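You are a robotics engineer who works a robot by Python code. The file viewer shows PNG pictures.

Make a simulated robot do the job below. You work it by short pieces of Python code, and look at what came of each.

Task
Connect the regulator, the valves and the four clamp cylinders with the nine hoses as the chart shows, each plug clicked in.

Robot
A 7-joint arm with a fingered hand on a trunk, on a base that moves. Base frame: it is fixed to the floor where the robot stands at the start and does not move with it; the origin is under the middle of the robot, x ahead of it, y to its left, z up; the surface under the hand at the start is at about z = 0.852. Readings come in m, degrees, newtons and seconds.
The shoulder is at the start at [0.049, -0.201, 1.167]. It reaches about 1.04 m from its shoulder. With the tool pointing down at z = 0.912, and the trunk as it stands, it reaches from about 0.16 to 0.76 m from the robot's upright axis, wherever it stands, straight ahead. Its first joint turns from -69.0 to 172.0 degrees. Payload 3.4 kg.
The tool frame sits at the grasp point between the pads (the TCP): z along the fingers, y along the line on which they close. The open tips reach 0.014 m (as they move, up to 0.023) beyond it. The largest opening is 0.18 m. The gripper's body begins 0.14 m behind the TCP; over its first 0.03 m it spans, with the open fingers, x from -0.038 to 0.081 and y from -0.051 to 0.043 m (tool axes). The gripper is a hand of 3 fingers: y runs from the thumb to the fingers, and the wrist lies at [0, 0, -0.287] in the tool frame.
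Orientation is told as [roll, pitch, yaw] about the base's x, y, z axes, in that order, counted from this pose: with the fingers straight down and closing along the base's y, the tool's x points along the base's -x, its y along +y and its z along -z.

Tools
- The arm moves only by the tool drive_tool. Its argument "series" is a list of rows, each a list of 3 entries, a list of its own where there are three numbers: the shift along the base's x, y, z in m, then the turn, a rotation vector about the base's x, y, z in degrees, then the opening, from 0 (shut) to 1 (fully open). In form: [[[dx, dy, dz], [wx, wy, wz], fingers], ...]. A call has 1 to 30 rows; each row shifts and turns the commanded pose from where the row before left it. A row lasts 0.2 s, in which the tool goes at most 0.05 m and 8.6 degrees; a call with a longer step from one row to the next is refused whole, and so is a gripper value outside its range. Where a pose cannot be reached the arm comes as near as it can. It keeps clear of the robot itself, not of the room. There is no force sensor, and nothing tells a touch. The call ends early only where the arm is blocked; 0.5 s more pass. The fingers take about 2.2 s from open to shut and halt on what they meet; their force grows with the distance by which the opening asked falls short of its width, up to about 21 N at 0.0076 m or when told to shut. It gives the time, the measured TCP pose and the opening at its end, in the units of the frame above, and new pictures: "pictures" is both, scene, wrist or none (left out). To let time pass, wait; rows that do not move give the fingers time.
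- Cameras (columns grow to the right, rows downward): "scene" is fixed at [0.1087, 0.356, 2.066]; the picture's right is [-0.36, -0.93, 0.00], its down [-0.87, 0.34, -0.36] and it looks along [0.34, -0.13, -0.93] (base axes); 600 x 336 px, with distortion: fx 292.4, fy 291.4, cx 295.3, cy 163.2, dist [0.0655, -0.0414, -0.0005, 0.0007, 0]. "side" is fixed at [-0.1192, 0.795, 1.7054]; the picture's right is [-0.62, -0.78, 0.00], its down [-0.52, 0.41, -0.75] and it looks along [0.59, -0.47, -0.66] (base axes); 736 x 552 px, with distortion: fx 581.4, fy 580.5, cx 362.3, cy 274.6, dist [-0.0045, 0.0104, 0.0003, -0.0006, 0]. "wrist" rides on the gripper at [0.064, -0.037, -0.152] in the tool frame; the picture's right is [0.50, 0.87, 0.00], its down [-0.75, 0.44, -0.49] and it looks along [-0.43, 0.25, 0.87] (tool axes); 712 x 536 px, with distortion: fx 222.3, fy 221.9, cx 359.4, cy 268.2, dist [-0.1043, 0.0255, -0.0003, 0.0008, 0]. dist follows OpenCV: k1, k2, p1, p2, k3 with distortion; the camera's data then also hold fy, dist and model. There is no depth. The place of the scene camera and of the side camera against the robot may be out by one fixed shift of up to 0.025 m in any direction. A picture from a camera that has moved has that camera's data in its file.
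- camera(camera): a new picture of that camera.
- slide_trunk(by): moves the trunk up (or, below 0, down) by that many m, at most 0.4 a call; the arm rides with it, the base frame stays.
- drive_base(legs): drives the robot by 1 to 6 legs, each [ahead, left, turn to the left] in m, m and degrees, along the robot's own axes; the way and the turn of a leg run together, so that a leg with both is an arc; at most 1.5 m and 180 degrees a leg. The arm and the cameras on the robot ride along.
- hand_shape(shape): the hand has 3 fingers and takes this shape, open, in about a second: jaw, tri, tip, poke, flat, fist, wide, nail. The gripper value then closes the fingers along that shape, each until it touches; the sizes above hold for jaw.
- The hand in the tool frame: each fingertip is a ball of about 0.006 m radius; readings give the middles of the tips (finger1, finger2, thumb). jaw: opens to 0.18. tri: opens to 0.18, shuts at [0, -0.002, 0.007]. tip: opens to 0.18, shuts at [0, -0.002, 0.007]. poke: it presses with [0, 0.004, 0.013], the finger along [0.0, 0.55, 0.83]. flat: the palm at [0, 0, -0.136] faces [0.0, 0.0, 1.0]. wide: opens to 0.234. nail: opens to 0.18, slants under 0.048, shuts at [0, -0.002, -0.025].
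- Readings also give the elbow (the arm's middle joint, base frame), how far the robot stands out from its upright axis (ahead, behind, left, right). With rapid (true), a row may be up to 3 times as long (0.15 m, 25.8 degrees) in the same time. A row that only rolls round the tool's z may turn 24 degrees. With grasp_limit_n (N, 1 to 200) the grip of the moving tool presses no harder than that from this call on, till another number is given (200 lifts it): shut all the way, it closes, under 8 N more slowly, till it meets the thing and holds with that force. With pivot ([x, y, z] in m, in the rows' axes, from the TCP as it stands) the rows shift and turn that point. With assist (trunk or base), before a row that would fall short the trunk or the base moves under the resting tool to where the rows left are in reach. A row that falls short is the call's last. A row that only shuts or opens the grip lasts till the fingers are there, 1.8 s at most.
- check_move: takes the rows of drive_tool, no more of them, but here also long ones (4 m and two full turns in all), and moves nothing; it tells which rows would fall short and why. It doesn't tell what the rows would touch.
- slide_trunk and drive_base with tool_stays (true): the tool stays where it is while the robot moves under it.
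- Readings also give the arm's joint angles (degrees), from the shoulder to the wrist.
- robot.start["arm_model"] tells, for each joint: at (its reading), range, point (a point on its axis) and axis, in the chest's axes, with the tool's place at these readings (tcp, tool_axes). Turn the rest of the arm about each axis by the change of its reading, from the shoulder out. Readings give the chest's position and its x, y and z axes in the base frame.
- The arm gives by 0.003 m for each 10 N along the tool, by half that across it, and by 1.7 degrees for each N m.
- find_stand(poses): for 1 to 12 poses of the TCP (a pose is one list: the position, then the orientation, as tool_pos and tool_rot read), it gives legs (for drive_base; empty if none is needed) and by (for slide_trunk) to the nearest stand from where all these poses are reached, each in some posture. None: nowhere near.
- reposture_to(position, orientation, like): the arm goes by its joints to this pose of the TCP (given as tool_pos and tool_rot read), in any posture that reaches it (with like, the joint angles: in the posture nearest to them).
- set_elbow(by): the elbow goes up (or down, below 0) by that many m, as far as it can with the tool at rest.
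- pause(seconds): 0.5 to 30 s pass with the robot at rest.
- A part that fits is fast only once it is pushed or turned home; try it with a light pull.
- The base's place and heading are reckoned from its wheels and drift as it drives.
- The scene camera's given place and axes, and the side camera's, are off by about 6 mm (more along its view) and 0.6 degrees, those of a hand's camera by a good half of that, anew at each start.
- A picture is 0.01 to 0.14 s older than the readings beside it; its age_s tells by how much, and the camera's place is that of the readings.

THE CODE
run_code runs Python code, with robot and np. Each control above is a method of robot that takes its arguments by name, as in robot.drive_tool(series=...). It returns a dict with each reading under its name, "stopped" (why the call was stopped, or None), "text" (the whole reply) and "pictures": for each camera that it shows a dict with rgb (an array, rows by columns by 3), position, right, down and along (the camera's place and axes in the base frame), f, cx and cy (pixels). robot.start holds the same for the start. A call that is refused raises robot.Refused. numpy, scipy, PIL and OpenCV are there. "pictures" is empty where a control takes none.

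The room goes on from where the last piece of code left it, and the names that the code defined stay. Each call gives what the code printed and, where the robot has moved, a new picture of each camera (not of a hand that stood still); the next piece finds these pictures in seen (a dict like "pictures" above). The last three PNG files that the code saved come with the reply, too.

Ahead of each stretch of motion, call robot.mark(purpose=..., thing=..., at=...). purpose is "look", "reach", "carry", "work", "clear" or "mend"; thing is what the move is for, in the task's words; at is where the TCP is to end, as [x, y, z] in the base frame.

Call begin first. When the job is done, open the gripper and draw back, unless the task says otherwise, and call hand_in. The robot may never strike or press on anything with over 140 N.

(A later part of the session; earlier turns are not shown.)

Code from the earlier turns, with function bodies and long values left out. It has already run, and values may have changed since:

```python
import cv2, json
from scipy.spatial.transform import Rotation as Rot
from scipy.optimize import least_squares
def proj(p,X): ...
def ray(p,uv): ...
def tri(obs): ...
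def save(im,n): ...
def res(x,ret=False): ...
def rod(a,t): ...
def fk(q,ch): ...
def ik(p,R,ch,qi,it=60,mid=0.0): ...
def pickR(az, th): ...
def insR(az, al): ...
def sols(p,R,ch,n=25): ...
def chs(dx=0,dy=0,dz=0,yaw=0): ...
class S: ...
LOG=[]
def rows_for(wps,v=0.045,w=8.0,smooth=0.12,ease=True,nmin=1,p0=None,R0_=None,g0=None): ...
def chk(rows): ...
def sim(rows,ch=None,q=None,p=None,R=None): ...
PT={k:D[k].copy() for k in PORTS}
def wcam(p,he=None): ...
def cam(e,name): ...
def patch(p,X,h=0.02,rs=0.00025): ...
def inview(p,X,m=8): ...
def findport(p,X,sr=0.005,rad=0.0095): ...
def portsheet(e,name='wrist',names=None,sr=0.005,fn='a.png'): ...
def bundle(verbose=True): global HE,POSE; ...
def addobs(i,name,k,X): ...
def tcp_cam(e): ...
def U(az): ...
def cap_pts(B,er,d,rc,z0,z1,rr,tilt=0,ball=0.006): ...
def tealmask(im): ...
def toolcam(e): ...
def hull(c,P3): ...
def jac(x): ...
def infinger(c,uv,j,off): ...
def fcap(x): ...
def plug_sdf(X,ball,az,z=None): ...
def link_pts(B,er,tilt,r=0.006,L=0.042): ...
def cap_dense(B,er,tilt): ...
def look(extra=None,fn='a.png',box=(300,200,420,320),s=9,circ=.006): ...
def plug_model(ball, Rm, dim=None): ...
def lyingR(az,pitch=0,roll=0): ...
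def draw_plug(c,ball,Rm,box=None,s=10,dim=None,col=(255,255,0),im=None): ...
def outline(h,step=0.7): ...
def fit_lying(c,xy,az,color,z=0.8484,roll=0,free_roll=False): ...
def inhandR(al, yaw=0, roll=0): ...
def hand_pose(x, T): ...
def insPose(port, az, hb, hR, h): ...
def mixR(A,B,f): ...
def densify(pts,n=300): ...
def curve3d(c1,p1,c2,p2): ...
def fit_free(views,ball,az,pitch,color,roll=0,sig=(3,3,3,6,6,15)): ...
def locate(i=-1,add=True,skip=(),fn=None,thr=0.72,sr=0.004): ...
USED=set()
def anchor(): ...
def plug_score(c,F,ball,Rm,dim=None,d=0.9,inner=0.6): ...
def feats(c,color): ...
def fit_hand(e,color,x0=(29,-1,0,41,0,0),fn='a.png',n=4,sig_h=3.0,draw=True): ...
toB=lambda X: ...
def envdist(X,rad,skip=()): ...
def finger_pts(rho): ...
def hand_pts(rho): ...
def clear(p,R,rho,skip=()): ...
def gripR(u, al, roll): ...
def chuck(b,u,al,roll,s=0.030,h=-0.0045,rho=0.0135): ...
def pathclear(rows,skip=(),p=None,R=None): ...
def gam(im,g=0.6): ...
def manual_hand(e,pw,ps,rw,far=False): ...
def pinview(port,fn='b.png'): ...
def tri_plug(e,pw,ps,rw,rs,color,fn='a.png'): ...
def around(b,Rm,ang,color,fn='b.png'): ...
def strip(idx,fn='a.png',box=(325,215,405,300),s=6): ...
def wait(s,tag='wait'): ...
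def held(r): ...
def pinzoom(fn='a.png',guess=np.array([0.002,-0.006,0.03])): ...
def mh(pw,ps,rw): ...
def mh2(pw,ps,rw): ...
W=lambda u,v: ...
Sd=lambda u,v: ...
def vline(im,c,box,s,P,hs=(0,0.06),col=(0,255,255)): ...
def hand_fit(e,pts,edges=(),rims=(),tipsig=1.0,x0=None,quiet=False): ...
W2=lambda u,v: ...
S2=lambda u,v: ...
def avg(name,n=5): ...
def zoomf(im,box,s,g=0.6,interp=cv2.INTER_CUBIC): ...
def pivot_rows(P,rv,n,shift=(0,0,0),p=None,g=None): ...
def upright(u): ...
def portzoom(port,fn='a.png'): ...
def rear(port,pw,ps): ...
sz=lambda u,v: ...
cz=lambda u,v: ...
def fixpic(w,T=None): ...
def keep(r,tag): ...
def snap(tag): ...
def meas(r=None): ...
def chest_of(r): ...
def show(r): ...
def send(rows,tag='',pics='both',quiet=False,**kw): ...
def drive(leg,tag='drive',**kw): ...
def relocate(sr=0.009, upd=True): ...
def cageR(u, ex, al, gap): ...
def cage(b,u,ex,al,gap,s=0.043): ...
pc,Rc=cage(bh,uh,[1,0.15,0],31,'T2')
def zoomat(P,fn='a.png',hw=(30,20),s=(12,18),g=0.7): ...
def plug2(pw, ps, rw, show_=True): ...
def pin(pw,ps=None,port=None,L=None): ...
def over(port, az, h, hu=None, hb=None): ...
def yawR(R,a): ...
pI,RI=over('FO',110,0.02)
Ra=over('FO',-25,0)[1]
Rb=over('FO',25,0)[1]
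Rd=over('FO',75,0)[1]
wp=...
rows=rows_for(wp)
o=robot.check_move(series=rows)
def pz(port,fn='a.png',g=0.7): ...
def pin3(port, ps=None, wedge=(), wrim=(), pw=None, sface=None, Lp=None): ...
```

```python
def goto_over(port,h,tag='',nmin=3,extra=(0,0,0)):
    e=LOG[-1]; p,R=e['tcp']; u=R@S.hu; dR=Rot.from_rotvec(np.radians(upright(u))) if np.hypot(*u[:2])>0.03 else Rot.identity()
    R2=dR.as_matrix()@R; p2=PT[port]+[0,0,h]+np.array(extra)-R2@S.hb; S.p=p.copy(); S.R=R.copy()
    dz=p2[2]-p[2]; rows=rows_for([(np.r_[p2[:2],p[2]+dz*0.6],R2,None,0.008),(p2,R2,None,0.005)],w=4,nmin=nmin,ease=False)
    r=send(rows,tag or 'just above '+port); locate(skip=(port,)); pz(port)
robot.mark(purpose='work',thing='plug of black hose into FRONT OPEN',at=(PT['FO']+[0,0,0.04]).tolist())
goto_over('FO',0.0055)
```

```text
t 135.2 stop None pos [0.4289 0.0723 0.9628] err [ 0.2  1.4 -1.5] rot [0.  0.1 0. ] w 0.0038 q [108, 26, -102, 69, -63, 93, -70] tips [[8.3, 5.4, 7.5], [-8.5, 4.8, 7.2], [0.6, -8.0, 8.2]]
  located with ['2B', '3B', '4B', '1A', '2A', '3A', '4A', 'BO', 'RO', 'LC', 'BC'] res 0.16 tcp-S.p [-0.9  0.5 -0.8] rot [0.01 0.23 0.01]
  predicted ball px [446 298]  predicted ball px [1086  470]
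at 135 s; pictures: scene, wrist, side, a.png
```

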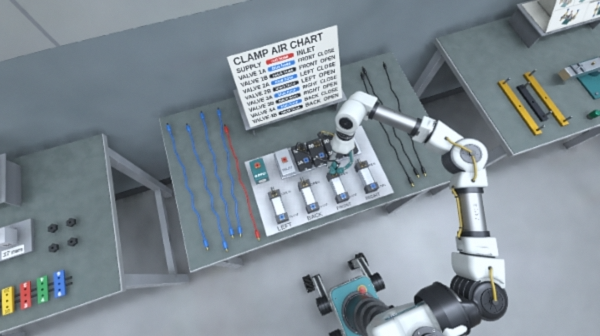

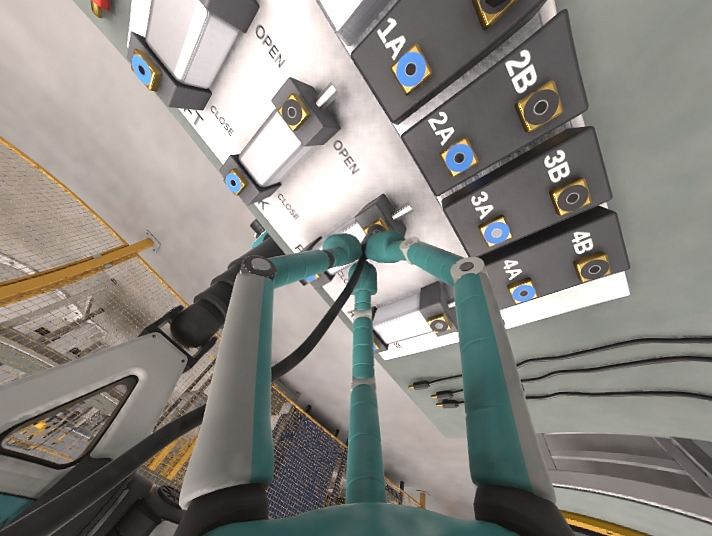

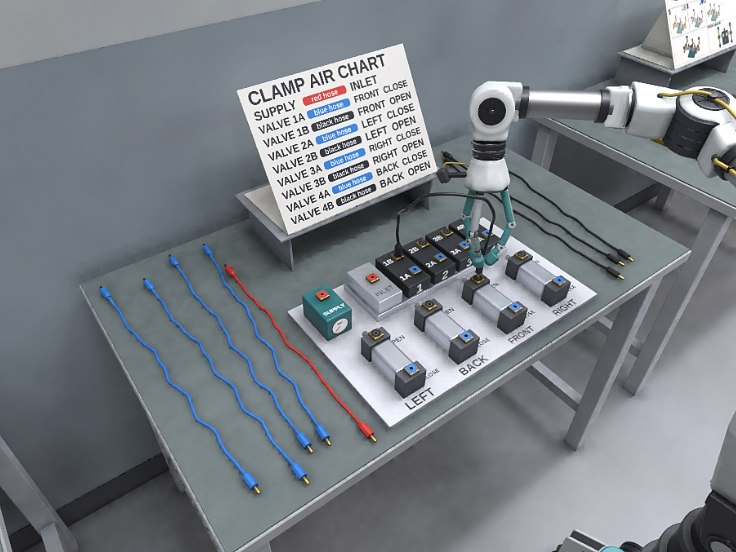

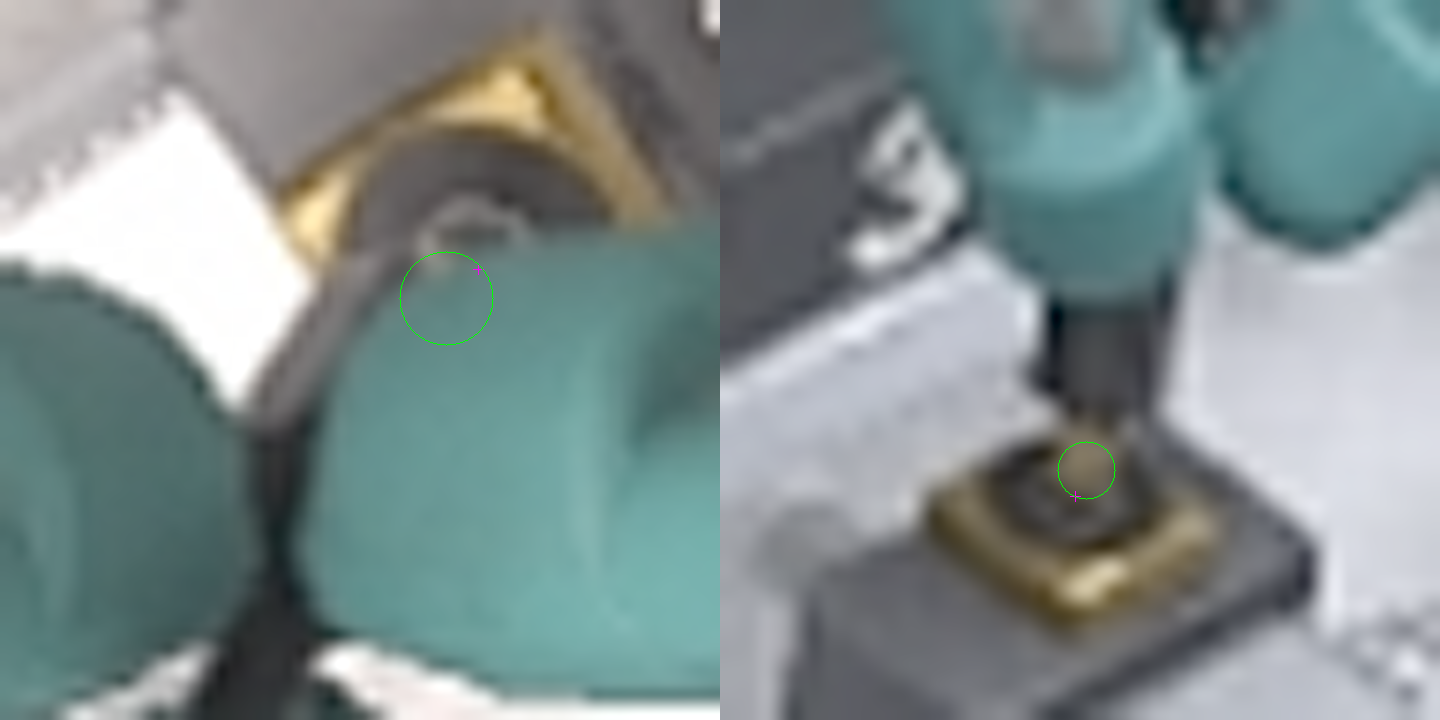

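```python
def enter(port,depth=-0.0025,extra=(0,0)):
    e=LOG[-1]; p,R=e['tcp']; d=PT[port]-(p+R@S.hb); d[:2]+=extra; print('  ball-port',(-d*1e3).round(1)); S.p=p.copy(); S.R=R.copy()
    dz=d[2]+depth; z1=min(0,d[2]+0.0042); n=int(np.ceil((z1-dz)/0.0028))
    rows=[[[d[0],d[1],z1],[0,0,0],S.g]]+[[[0,0,(dz-z1)/n],[0,0,0],S.g]]*n
    r=send(rows,'enter '+port); locate(skip=(port,)); pz(port)
enter('FO')
```

```text
ball-port [-1.1  0.5  4.7]
t 136.6 stop None pos [0.4288 0.0725 0.9577] err [-0.1  1.6  1.5] rot [ 0.1 -0.1  0. ] w 0.0038 q [108, 26, -102, 69, -63, 92, -70] tips [[8.3, 5.4, 7.5], [-8.5, 4.8, 7.2], [0.6, -8.0, 8.2]]
  located with ['2B', '3B', '4B', '1A', '2A', '3A', '4A', 'BO', 'RO', 'LC', 'BC'] res 0.2 tcp-S.p [-0.9 -0.1  1.4] rot [ 0.02 -0.03 -0.  ]
  predicted ball px [446 298]  predicted ball px [1080  468]
at 137 s; pictures: scene, wrist, side, a.png
```

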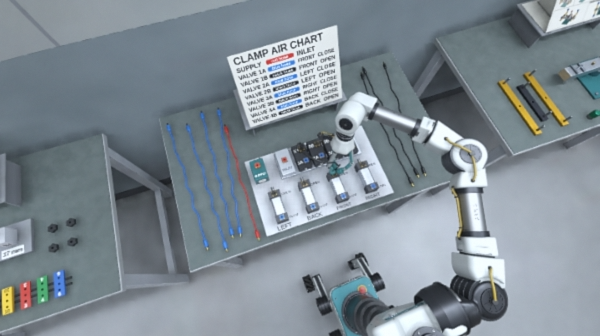

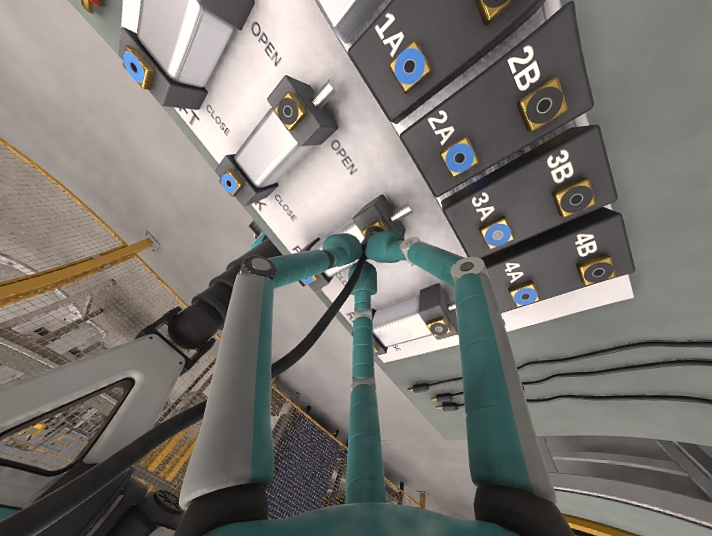

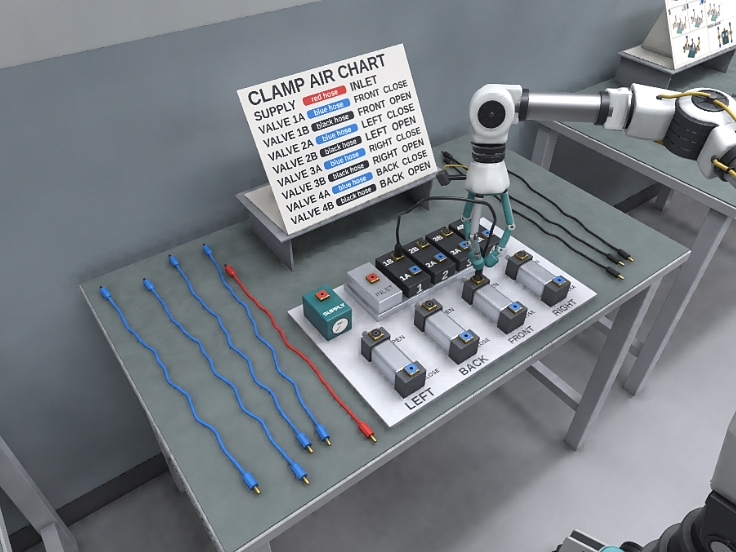

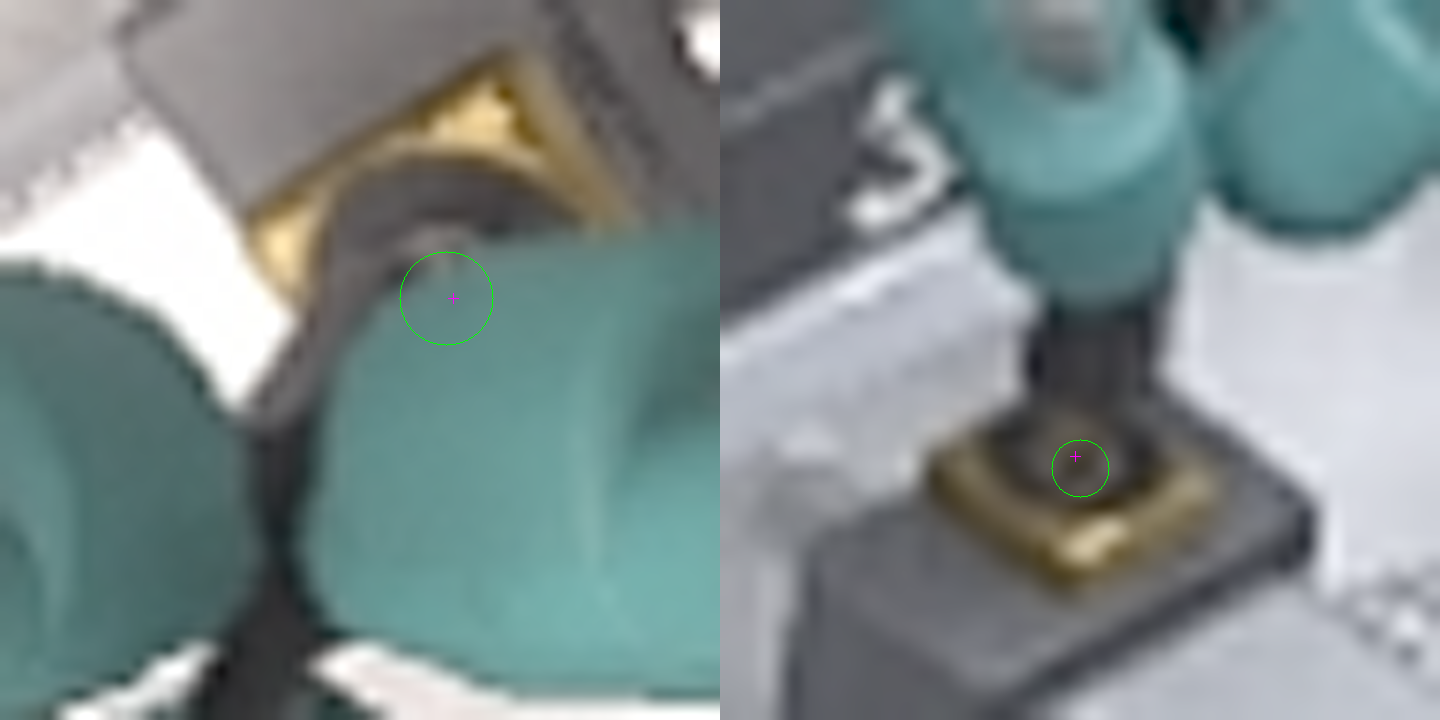

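```python
def tipsh(port):
    e=LOG[-1]; p,R=e['tcp']; return (p+R@[0,0,0.007]-PT[port])*1e3
def press(port,over_=0.0065,shift=(0,0)):
    e=LOG[-1]; p,R=e['tcp']; ball=p+R@S.hb; c=p+R@[0,0,0.007]
    dz=(PT[port][2]-0.012-over_)-(ball[2]+S.p[2]-p[2]); lat=np.clip(PT[port][:2]-c[:2],-0.002,0.002)*0.8+np.array(shift); n=int(np.ceil(-dz/0.0035))
    rows=[[[lat[0]/2*(i<2),lat[1]/2*(i<2),dz/n],[0,0,0],S.g] for i in range(n)]
    send(rows,'press '+port,quiet=True); locate(skip=(port,)); p,R=LOG[-1]['tcp']; S.defl=p[2]-S.p[2]; S.h0=tipsh(port)[2]
    print('  pressed: tips',tipsh(port).round(1),'give %.1f mm'%(S.defl*1e3),'w',S.r['gripper_width']); return S.h0,S.defl
def pull(port,by=0.0032):
    dz=S.defl+by+0.001; send([[[0,0,dz/3],[0,0,0],S.g]]*3,'pull '+port,quiet=True); locate(skip=(port,)); p,R=LOG[-1]['tcp']
    print('  pulled: tips',tipsh(port).round(1),'give %.1f mm'%((p[2]-S.p[2])*1e3))
def two(port,idx=(-2,-1),fn='a.png'):
    out=[]
    for i in idx:
        e=LOG[i]; c=cam(e,'side'); m=proj(c,PT[port]+[0,0,0.02])[0].astype(int); b_=(int(m[0]-16),int(m[1]-18),int(m[0]+16),int(m[1]+16)); im=zoomf(c['rgb'],b_,16,0.65)
        ring=PT[port]+0.0069*np.c_[np.cos(np.linspace(0,6.283,25)),np.sin(np.linspace(0,6.283,25)),np.zeros(25)]
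        q=np.round((proj(c,ring)+.5-b_[:2])*16-.5).astype(np.int32)
        for k in q: cv2.circle(im,tuple(int(v) for v in k),1,(0,255,255),-1)
        out.append(im)
    save(np.hstack(out),fn)
h,df=press('FO')
if h<34.5 and df>0.004: pull('FO')
two('FO')
```

```text
located with ['2B', '3B', '4B', '1A', '2A', '3A', '4A', 'BO', 'RO', 'LC', 'BC'] res 0.2 tcp-S.p [-0.8  1.1  5.9] rot [ 0.21 -0.12 -0.01]
  pressed: tips [-0.1  1.3 33.2] give 5.9 mm w 0.0052
  located with ['2B', '3B', '4B', '1A', '2A', '3A', '4A', 'BO', 'RO', 'LC', 'BC'] res 0.19 tcp-S.p [-0.6  0.1 -0.6] rot [-0.01  0.05  0.01]
  pulled: tips [ 0.1  0.2 36.8] give -0.6 mm
at 140 s; pictures: scene, wrist, side, a.png
```

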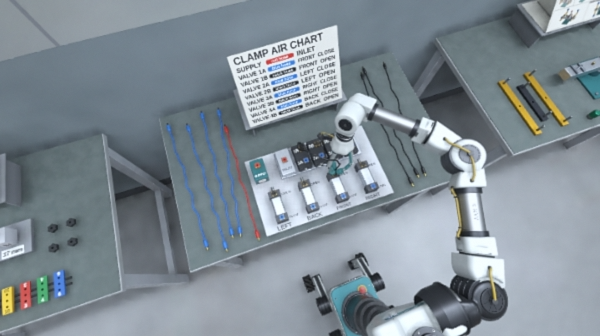

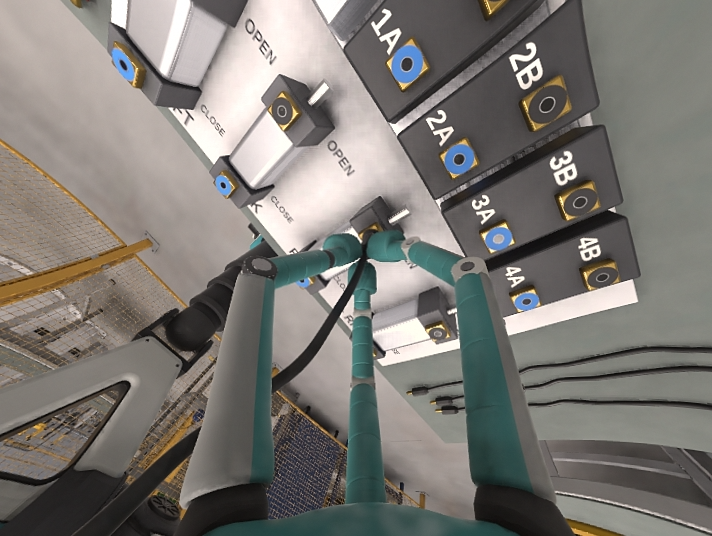

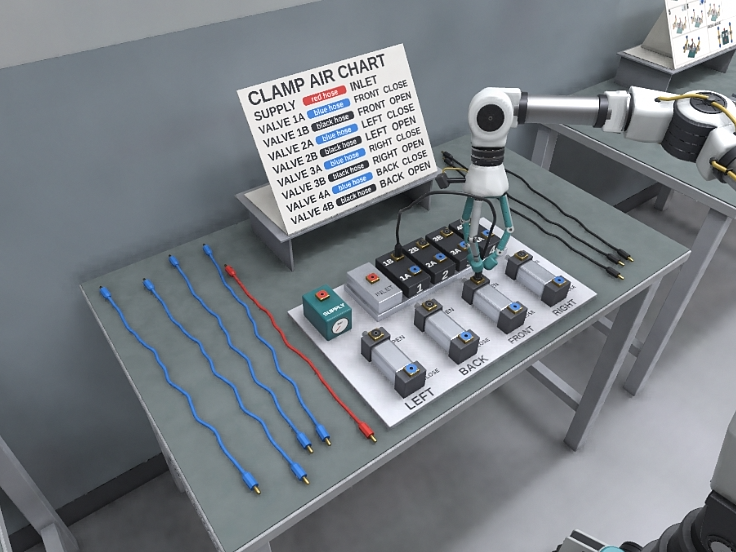

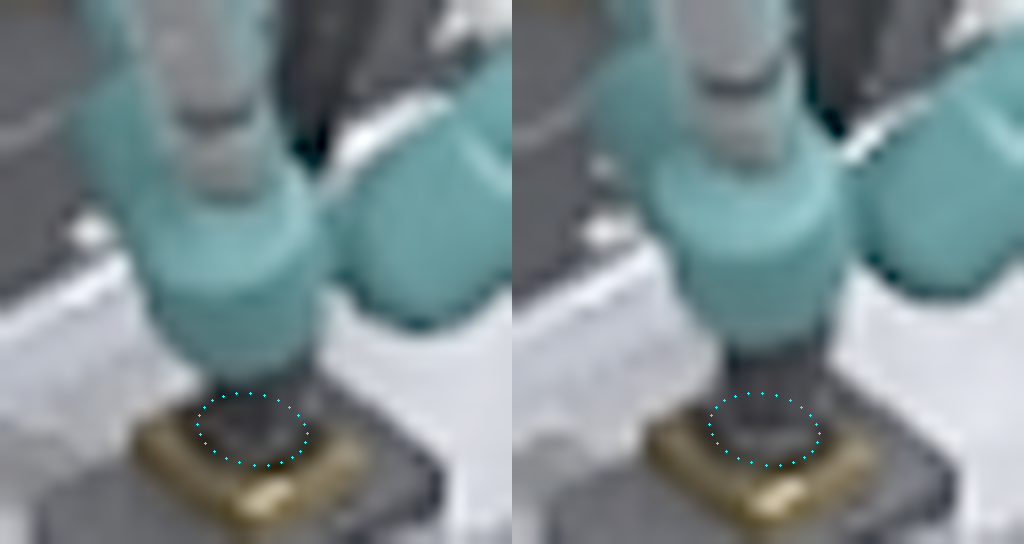

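```python
def press(port,target=0.0215,shift=(0,0)):
    # commanded height of the fingertips over the port; they stop near 32 mm when the plug is home
    e=LOG[-1]; p,R=e['tcp']; c=p+R@[0,0,0.007]
    dz=PT[port][2]+target-(c[2]+S.p[2]-p[2]); lat=np.clip(PT[port][:2]-c[:2],-0.002,0.002)*0.8+np.array(shift); n=max(2,int(np.ceil(-dz/0.004)))
    rows=[[[lat[0]/2*(i<2),lat[1]/2*(i<2),dz/n],[0,0,0],S.g] for i in range(n)]
    send(rows,'press '+port,quiet=True); locate(skip=(port,)); p,R=LOG[-1]['tcp']; S.defl=p[2]-S.p[2]; S.h0=tipsh(port)[2]
    print('  pressed: tips',tipsh(port).round(1),'give %.1f mm'%(S.defl*1e3),'w',S.r['gripper_width']); return S.h0,S.defl
h,df=press('FO')
if h<33: pull('FO')
two('FO')
```

```text
located with ['2B', '3B', '4B', '1A', '2A', '3A', '4A', 'BO', 'RO', 'LC', 'BC', 'FC'] res 0.19 tcp-S.p [-0.9  0.3  1.9] rot [ 0.11 -0.03  0.04]
  pressed: tips [-0.3  0.3 23.4] give 1.9 mm w 0.0037
  located with ['2B', '3B', '4B', '1A', '2A', '3A', '4A', 'BO', 'RO', 'LC', 'BC', 'FC'] res 0.21 tcp-S.p [-0.8  0.3 -2. ] rot [-0.04  0.05  0.  ]
  pulled: tips [-0.2  0.3 25.7] give -2.0 mm
at 143 s; pictures: scene, wrist, side, a.png
```

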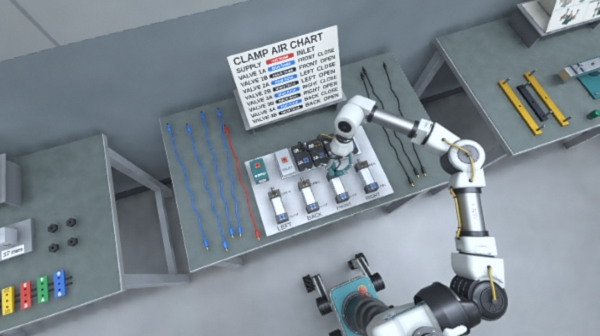

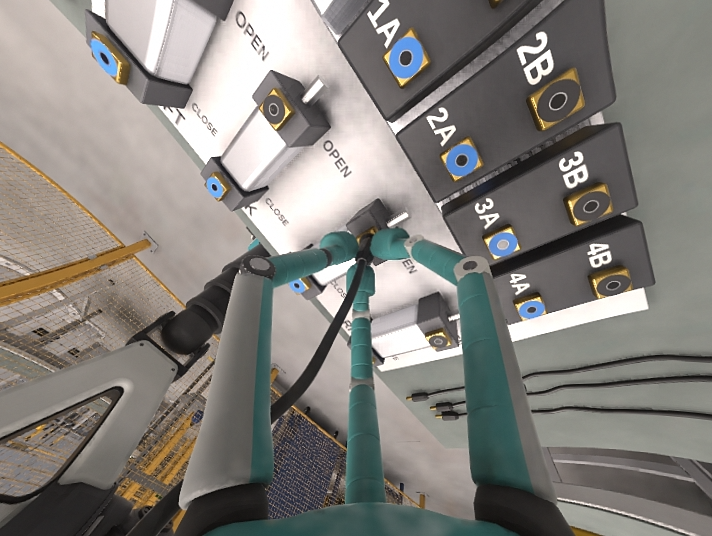

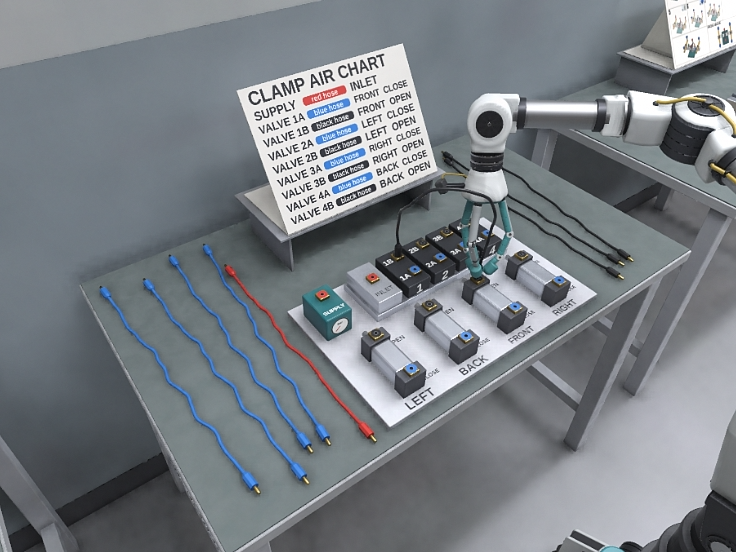

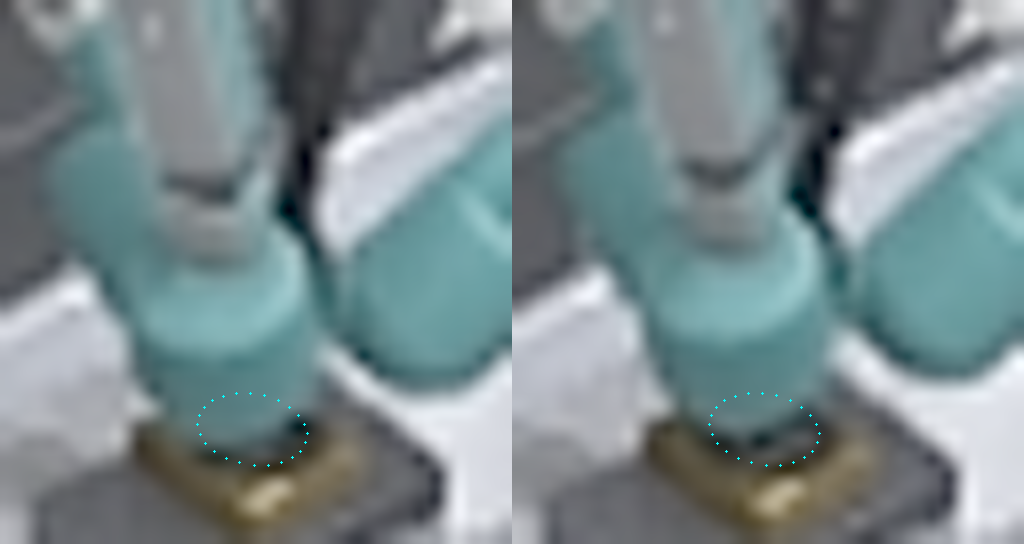

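```python
for l in LOG[-9:]:
    T=np.array(l['r']['fingertips'])*1e3; print(l['tag'],l['r']['t'],l['r']['gripper_width'],T.round(1).tolist())
for l in LOG:
    if l['tag'] in ('press 1B','press 1B 2','pull 1B','push 1B','push 1B 2','chuck k1','above 1B'): print(l['tag'],l['r']['t'],l['r']['gripper_width'],(np.array(l['r']['fingertips'])*1e3).round(1).tolist())
portzoom('FO'); print(S.r['text'][:900])
```

```text
pre hang k1 124.6 0.0366 [[21.0, 11.2, 7.0], [-20.1, 11.5, 7.2], [0.5, -24.5, 7.3]]
cage k1b 127.1 0.0068 [[7.0, 3.5, 6.2], [-8.2, 4.2, 7.4], [-0.2, -8.5, 7.9]]
above FO 133.4 0.0039 [[8.3, 5.4, 7.5], [-8.5, 4.8, 7.2], [0.6, -6.8, 7.2]]
just above FO 135.2 0.0038 [[8.3, 5.4, 7.5], [-8.5, 4.8, 7.2], [0.6, -8.0, 8.2]]
enter FO 136.6 0.0038 [[8.3, 5.4, 7.5], [-8.5, 4.8, 7.2], [0.6, -8.0, 8.2]]
press FO 138.4 0.0052 [[8.3, 5.4, 7.5], [-8.5, 3.3, 7.2], [0.4, -9.5, 8.2]]
pull FO 139.9 0.004 [[9.1, 4.7, 6.9], [-8.4, 4.9, 7.5], [0.6, -7.9, 7.0]]
press FO 141.5 0.0037 [[10.6, 7.0, 8.6], [-11.6, 3.5, 8.5], [0.5, -9.6, 8.9]]
pull FO 142.6 0.0032 [[11.5, 6.9, 8.0], [-11.6, 3.5, 8.5], [0.5, -9.6, 8.9]]
chuck k1 97.2 0.0172 [[9.4, 4.4, 5.6], [-11.0, 6.2, 5.0], [0.6, -9.3, 5.1]]
above 1B 100.3 0.0158 [[7.9, 5.0, 6.4], [-11.0, 6.2, 5.0], [0.6, -9.3, 5.1]]
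push 1B 109.7 0.0111 [[5.7, 8.0, 7.2], [-4.7, 5.0, 5.5], [-0.4, -13.2, 6.8]]
push 1B 2 110.7 0.0111 [[6.4, 9.0, 7.2], [-6.0, 4.1, 4.7], [-0.4, -13.2, 6.8]]
press 1B 116.0 0.0065 [[6.6, 3.6, 7.4], [-7.7, 3.9, 7.3], [0.2, -8.0, 5.7]]
press 1B 2 116.6 0.0063 [[6.6, 3.6, 7.4], [-7.7, 3.9, 7.3], [0.2, -8.0, 5.7]]
pull 1B 117.6 0.0059 [[6.6, 3.6, 7.4], [-7.7, 3.9, 7.3], [0.4, -8.1, 7.7]]
  tips-port [[12.4, -1.6, 21.3], [-10.0, -7.0, 25.4], [-3.4, 9.5, 25.8]]
t: 142.6
tool_pos: [0.4288, 0.0707, 0.9383]
tool_rot: [-12.3, -9.3, -157.6]
gripper_width: 0.0032
shape: jaw
fingertips: [[0.0115, 0.0069, 0.008], [-0.0116, 0.0035, 0.0085], [0.0005, -0.0096, 0.0089]]
joint angles: [106.2, 26.7, -102.1, 69.4, -64.2, 91.0, -70.2]
elbow: [0.2456, -0.2245, 1.2199]
joints allow a turn about the tool's z of: [260.0, -100.0]
trunk travel left (down, up): [-0.269, 0.273]
robot x, y, heading: [-0.1634, 0.1169, 0.1]
stands out: [0.75, 0.277, 0.266, 0.43]
chest position: [-0.1251, 0.116, 1.1637]
chest axes: [[0.9943, 0.0028, -0.1063], [-0.0025, 1.0, 0.003], [0.1064, -0.0027, 0.9943]]
at 143 s; pictures: a.png
```

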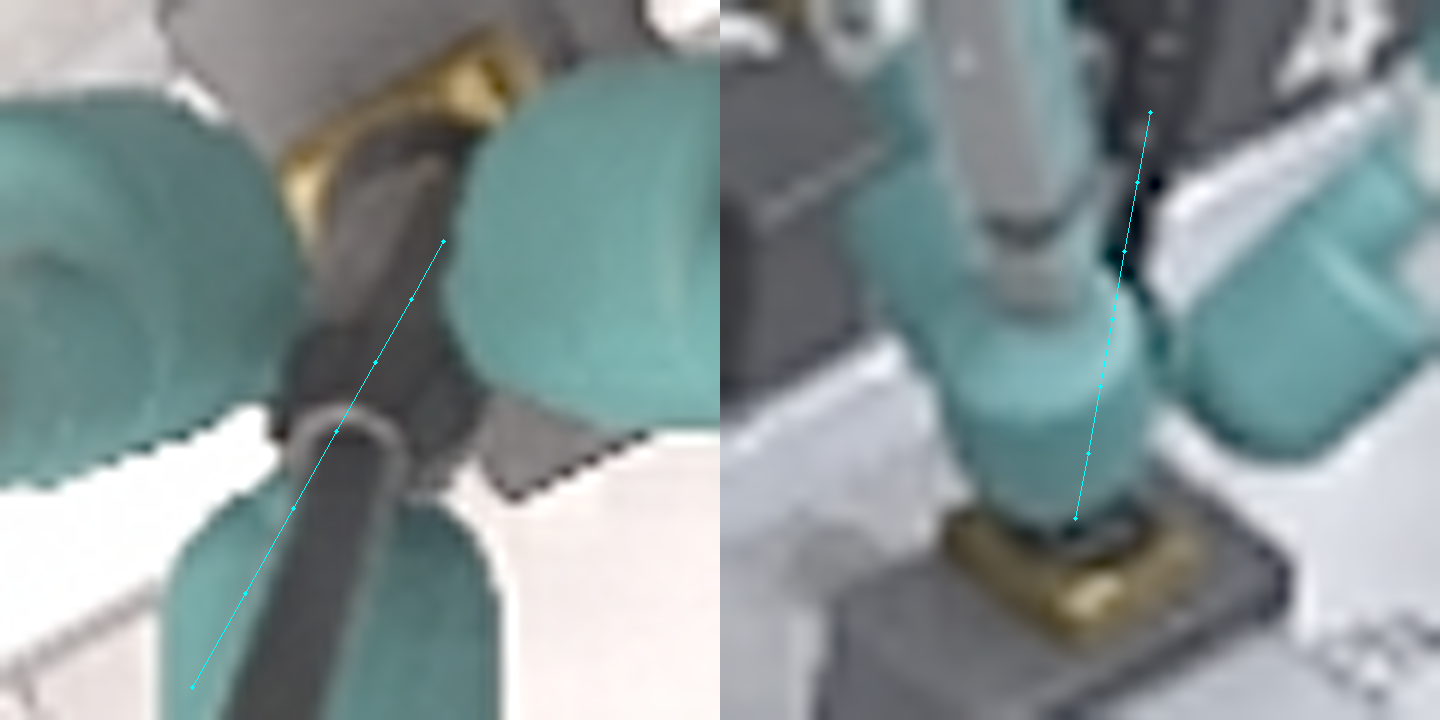

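```python
def to_shoulder(port,h=0.0385,keep_=0.25,g=0.12,off=(0,0)):
    e=LOG[-1]; p,R=e['tcp']; rv=upright(R[:,2])*(1-keep_); R2=Rot.from_rotvec(np.radians(rv)).as_matrix()@S.R
    p2=PT[port]+[off[0],off[1],h]-R2@[0,0,0.007]
    rows=[[[0,0,float(p[2]-S.p[2])],[0,0,0],g]]+rows_for([(p2,R2,g)],v=0.007,w=5,p0=np.r_[S.p[:2],p[2]],g0=g)
    send(rows,'shoulder '+port); locate(skip=(port,)); portzoom(port)
robot.mark(purpose='mend',thing='press plug home in FRONT OPEN',at=(PT['FO']+[0,0,0.039]).tolist())
to_shoulder('FO',off=(0.0007,-0.0003))
```

```text
t 143.9 stop None pos [0.4275 0.0716 0.9497] err [-1.   0.8 -2.1] rot [ 0.3 -0.2  0.2] w 0.0225 q [111, 27, -104, 79, -72, 86, -62] tips [[16.0, 8.2, 6.5], [-15.9, 9.0, 6.9], [0.4, -17.8, 6.6]]
  located with ['2B', '3B', '4B', '1A', '2A', '3A', 'BO', 'RO', 'BC', 'FC'] res 0.25 tcp-S.p [-0.4 -0.2 -1. ] rot [ 0.14 -0.25  0.11]
  tips-port [[18.2, -2.3, 37.0], [-11.2, -14.7, 37.7], [-5.7, 16.2, 38.9]]
at 144 s; pictures: scene, wrist, side, a.png
```

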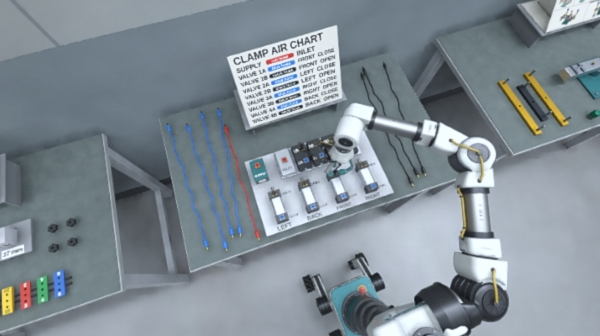

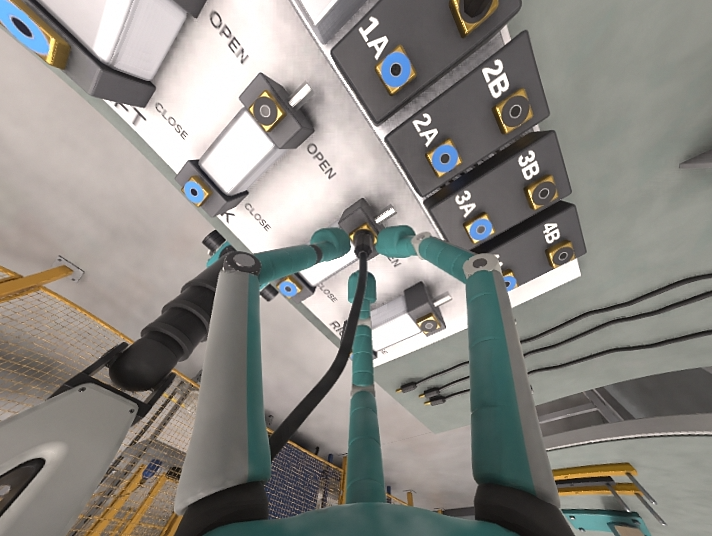

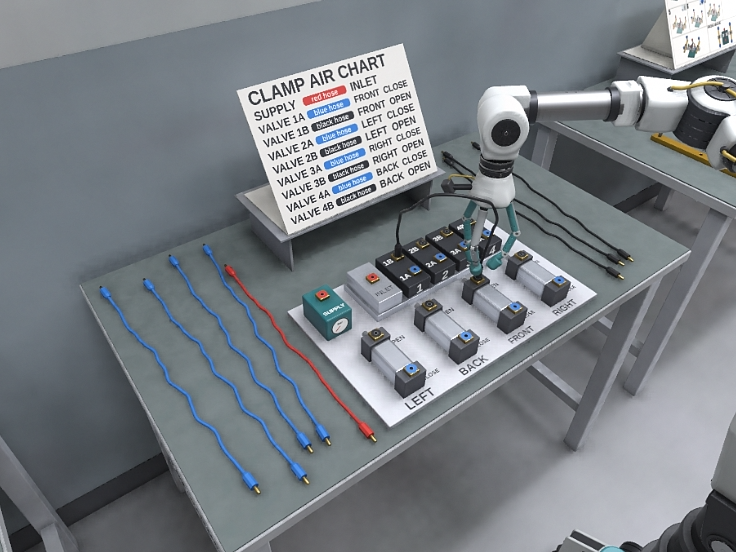

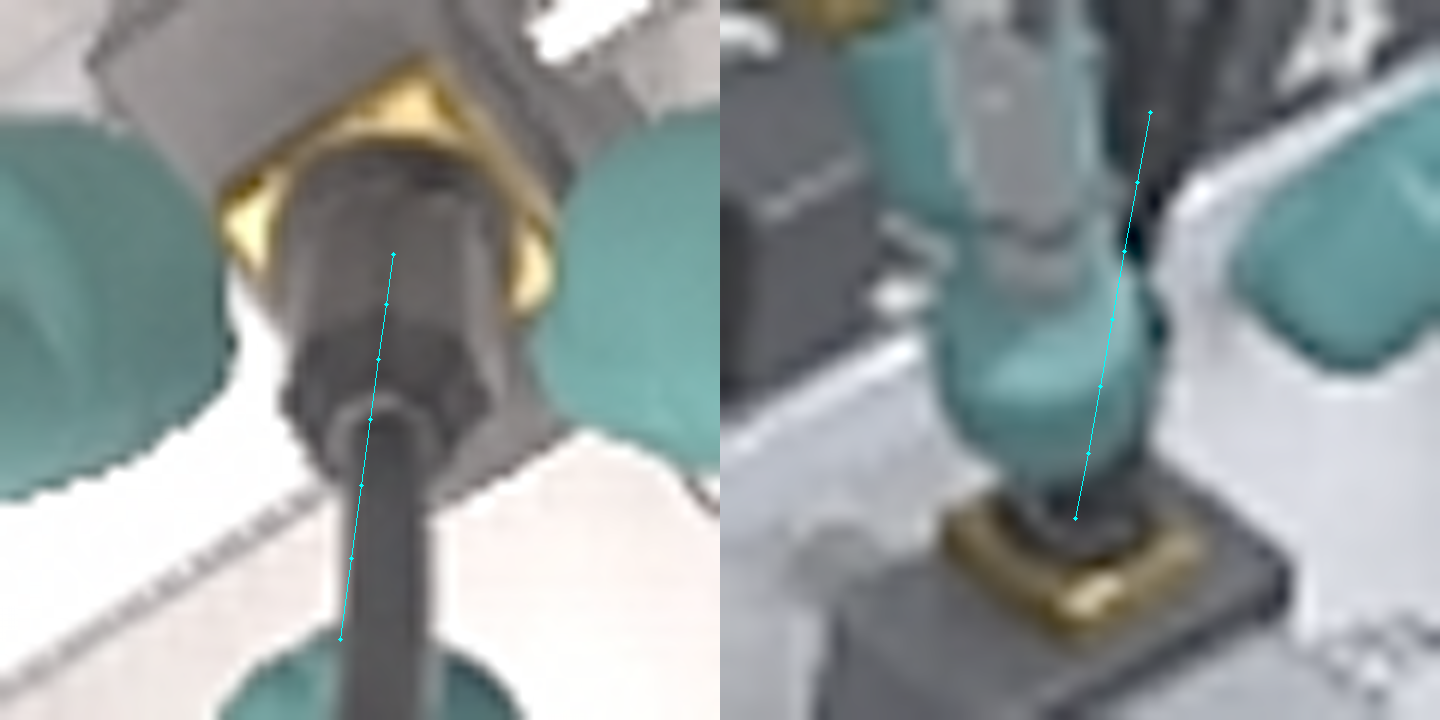

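```python
send([[[0.0004,-0.0003,0],[0,0,0],0.006],[[0,0,0],[0,0,0],0.006]],'close FO',pics=None)
h,df=press('FO',target=0.0245)
print(S.r['fingertips'])
if 30<h<33.3: pull('FO')
two('FO')
```

```text
t 145.9 stop None pos [0.4307 0.0718 0.9506] err [ 1.8  1.3 -1.2] rot [ 0.4 -0.2  0.3] w 0.0018 q [111, 28, -104, 79, -72, 86, -62] tips [[7.1, 4.4, 8.3], [-7.9, 4.1, 7.9], [0.1, -8.3, 6.5]]
  located with ['2B', '3B', '4B', '1A', '2A', '3A', '4A', 'BO', 'RO', 'BC', 'FC'] res 0.19 tcp-S.p [-0.2  0.3  7.4] rot [ 0.38 -0.4   0.12]
  pressed: tips [ 0.7  0.2 31.9] give 7.4 mm w 0.0024
[[0.0077, 0.004, 0.0076], [-0.0079, 0.0041, 0.0079], [0.0001, -0.0083, 0.0065]]
  located with ['2B', '3B', '4B', '1A', '2A', '3A', '4A', 'BO', 'RO', 'BC', 'FC'] res 0.22 tcp-S.p [ 0.2 -0.3 -2. ] rot [ 0.18 -0.13  0.16]
  pulled: tips [ 1.1 -0.5 34.1] give -2.0 mm
at 148 s; pictures: scene, wrist, side, a.png
```

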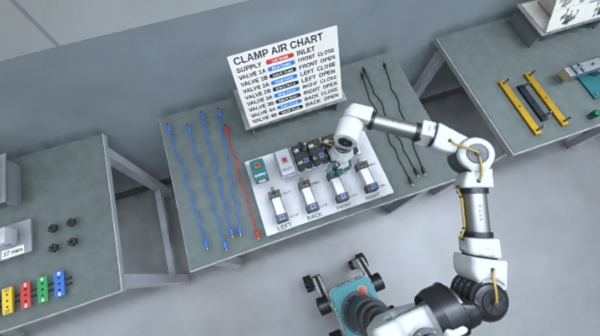

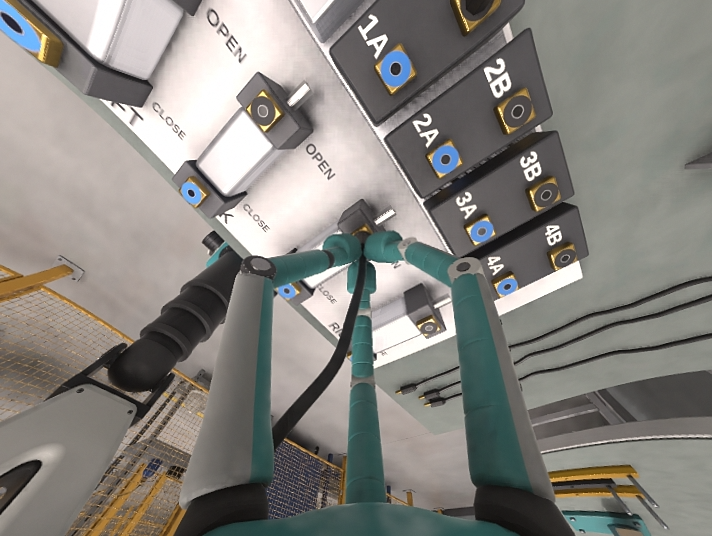

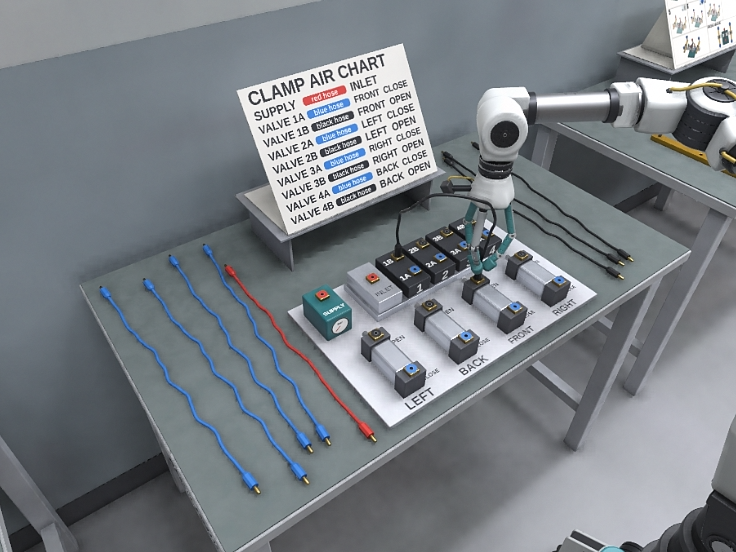

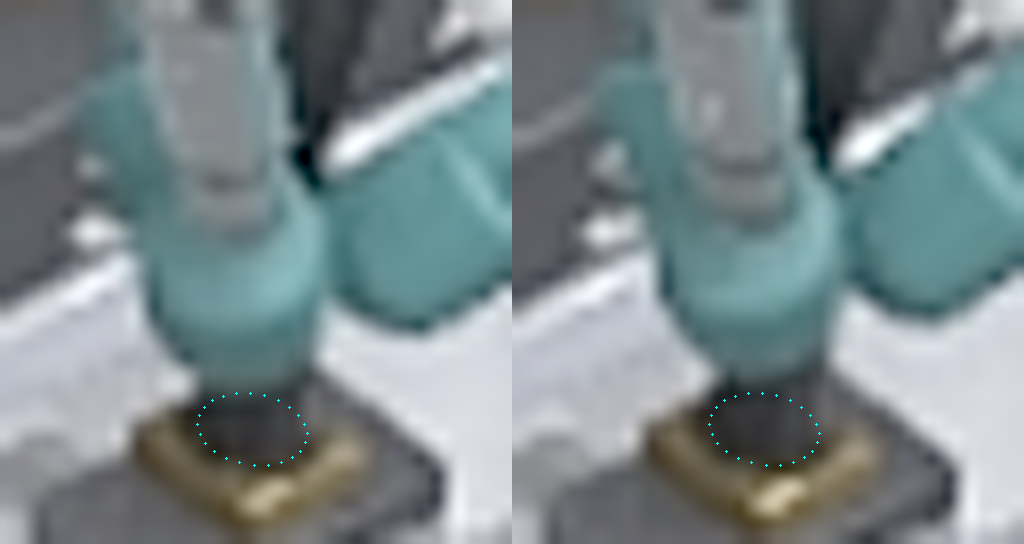

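```python
USED.add('FO')
robot.mark(purpose='clear',thing='black hose at FRONT OPEN',at=[0.45,-0.03,1.0])
p0=S.p.copy()
rows=[[[0,0,-0.002],[0,0,0],0.2],[[0.004,-0.001,0.003],[0,0,0],0.32]]
rows+=rows_for([(p0+[0.035,-0.016,0.02],S.R,0.34,0.02),(p0+[0.045,-0.06,0.04],S.R,0.3,0.03),([0.45,-0.12,1.0],yawR(S.R,15),0.22)],p0=p0+[0.004,-0.001,0.001],g0=0.32)
pathclear(rows); sim(rows)
r=send(rows,'clear FO'); locate()
```

```text
least clearance 29.2 mm ('pFO', 24) row 0 of 10
sim n 10 q [ 116.   44. -105.   74.  -73.   96.  -98.] worst 0.0001 margin 19 elbow [ 0.17 -0.32  1.26]
t 150.3 stop None pos [ 0.4532 -0.1192  1.0007] err [3.2 0.8 0.7] rot [ 0.5 -0.2  0.4] w 0.0373 q [116, 44, -104, 74, -74, 96, -97] tips [[22.1, 12.9, 7.8], [-22.8, 13.4, 6.8], [0.3, -26.1, 8.0]]
  located with ['4B', '3A', '4A', 'RO', 'FC', 'RC'] res 0.14 tcp-S.p [ 2.6 -1.6  1.8] rot [ 0.44 -0.13  0.24]
at 150 s; pictures: scene, wrist, side
```

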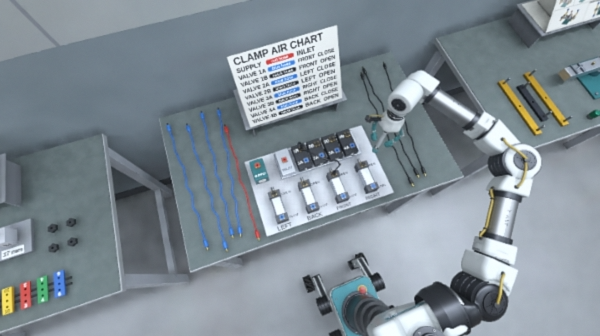

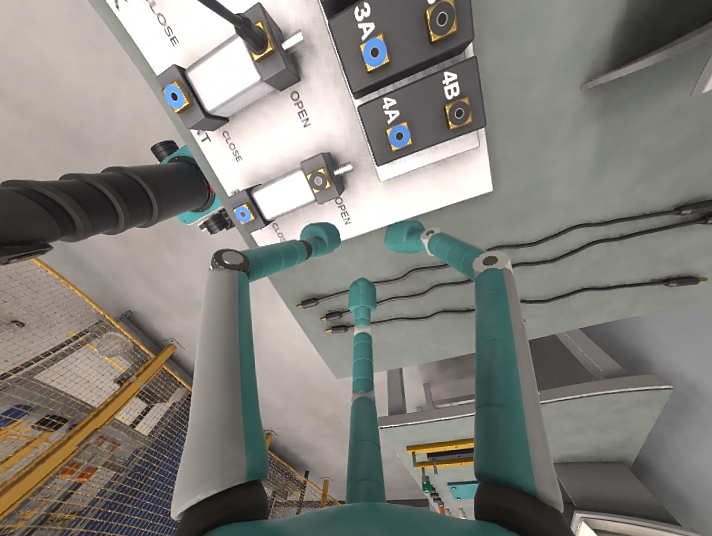

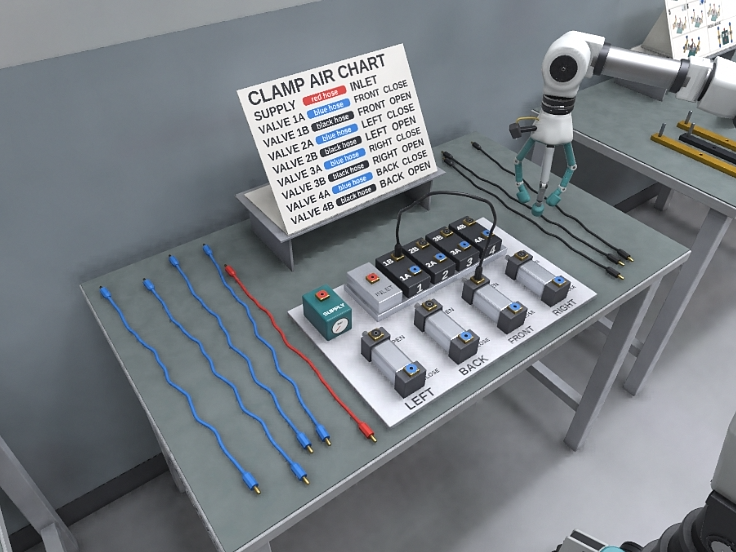

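```python
def best(p,R,ch,n=10):
    s=[o for o in sols(p,R,ch,n=n) if o[1][5]>0]
    return (round(s[0][0]),s[0][1].round(0).astype(int).tolist()) if s else None
poses={'b1':([0.366,0.515,0.853],pickR(180,45)),'b4':([0.365,0.651,0.853],pickR(180,45)),'edge':([0.22,0.52,0.83],pickR(180,30)),
 '4A':(PT['4A']+[0,0,0.045],pickR(-10,-15)),'1A':(PT['1A']+[0,0,0.045],pickR(20,-15)),'hangR':([0.21,0.0,0.72],pickR(180,-5)),'hang1':([0.21,0.14,0.72],pickR(180,-5)),'RC':(PT['RC']+[0,0,0.045],pickR(180,-12))}
for st in ((-0.18,0.5,30),(-0.16,0.55,25),(-0.2,0.55,40)):
    ch=chs(st[0],st[1],0,st[2]); print(st)
    for k,(p,R) in poses.items(): print('  ',k,best(p,R,ch))
```

```text
(-0.18, 0.5, 30)
   b1 (11, [110, -12, 127, 82, 48, 100, 154])
   b4 (13, [93, 30, -115, 49, -42, 102, -136])
   edge (28, [85, 62, -94, 107, -70, 87, -108])
   4A (11, [111, 55, 89, 26, 66, 104, -43])
   1A (32, [118, 13, 102, 77, 50, 83, -73])
   hangR (17, [-13, 127, -75, 127, 117, 12, 12])
   hang1 (20, [32, 121, -87, 124, -101, 26, -137])
   RC (3, [25, 144, -88, 102, -16, 38, 133])
(-0.16, 0.55, 25)
   b1 (12, [95, 48, -112, 68, -52, 103, -140])
   b4 (13, [93, 31, -111, 56, -47, 102, -134])
   edge None
   4A None
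   1A (32, [117, 12, 102, 75, 50, 83, -76])
   hangR (22, [105, 38, 118, 122, 107, 61, 41])
   hang1 (19, [42, 121, -93, 120, -95, 29, -153])
   RC (34, [130, 31, 87, 110, 78, 72, 64])
(-0.2, 0.55, 40)
   b1 (10, [92, 68, -109, 69, -55, 105, -142])
   b4 (1, [-65, 140, 21, 65, -18, 90, -151])
   edge (31, [-33, 108, 10, 113, -58, 71, -124])
   4A None
   1A (31, [119, 32, 95, 70, 50, 84, -77])
   hangR (28, [126, 60, 104, 116, 98, 51, 42])
   hang1 (8, [130, 47, 116, 136, 119, 42, 28])
   RC (34, [128, 50, 75, 103, 83, 81, 65])
at 150 s; pictures: none, as the robot has not moved
```

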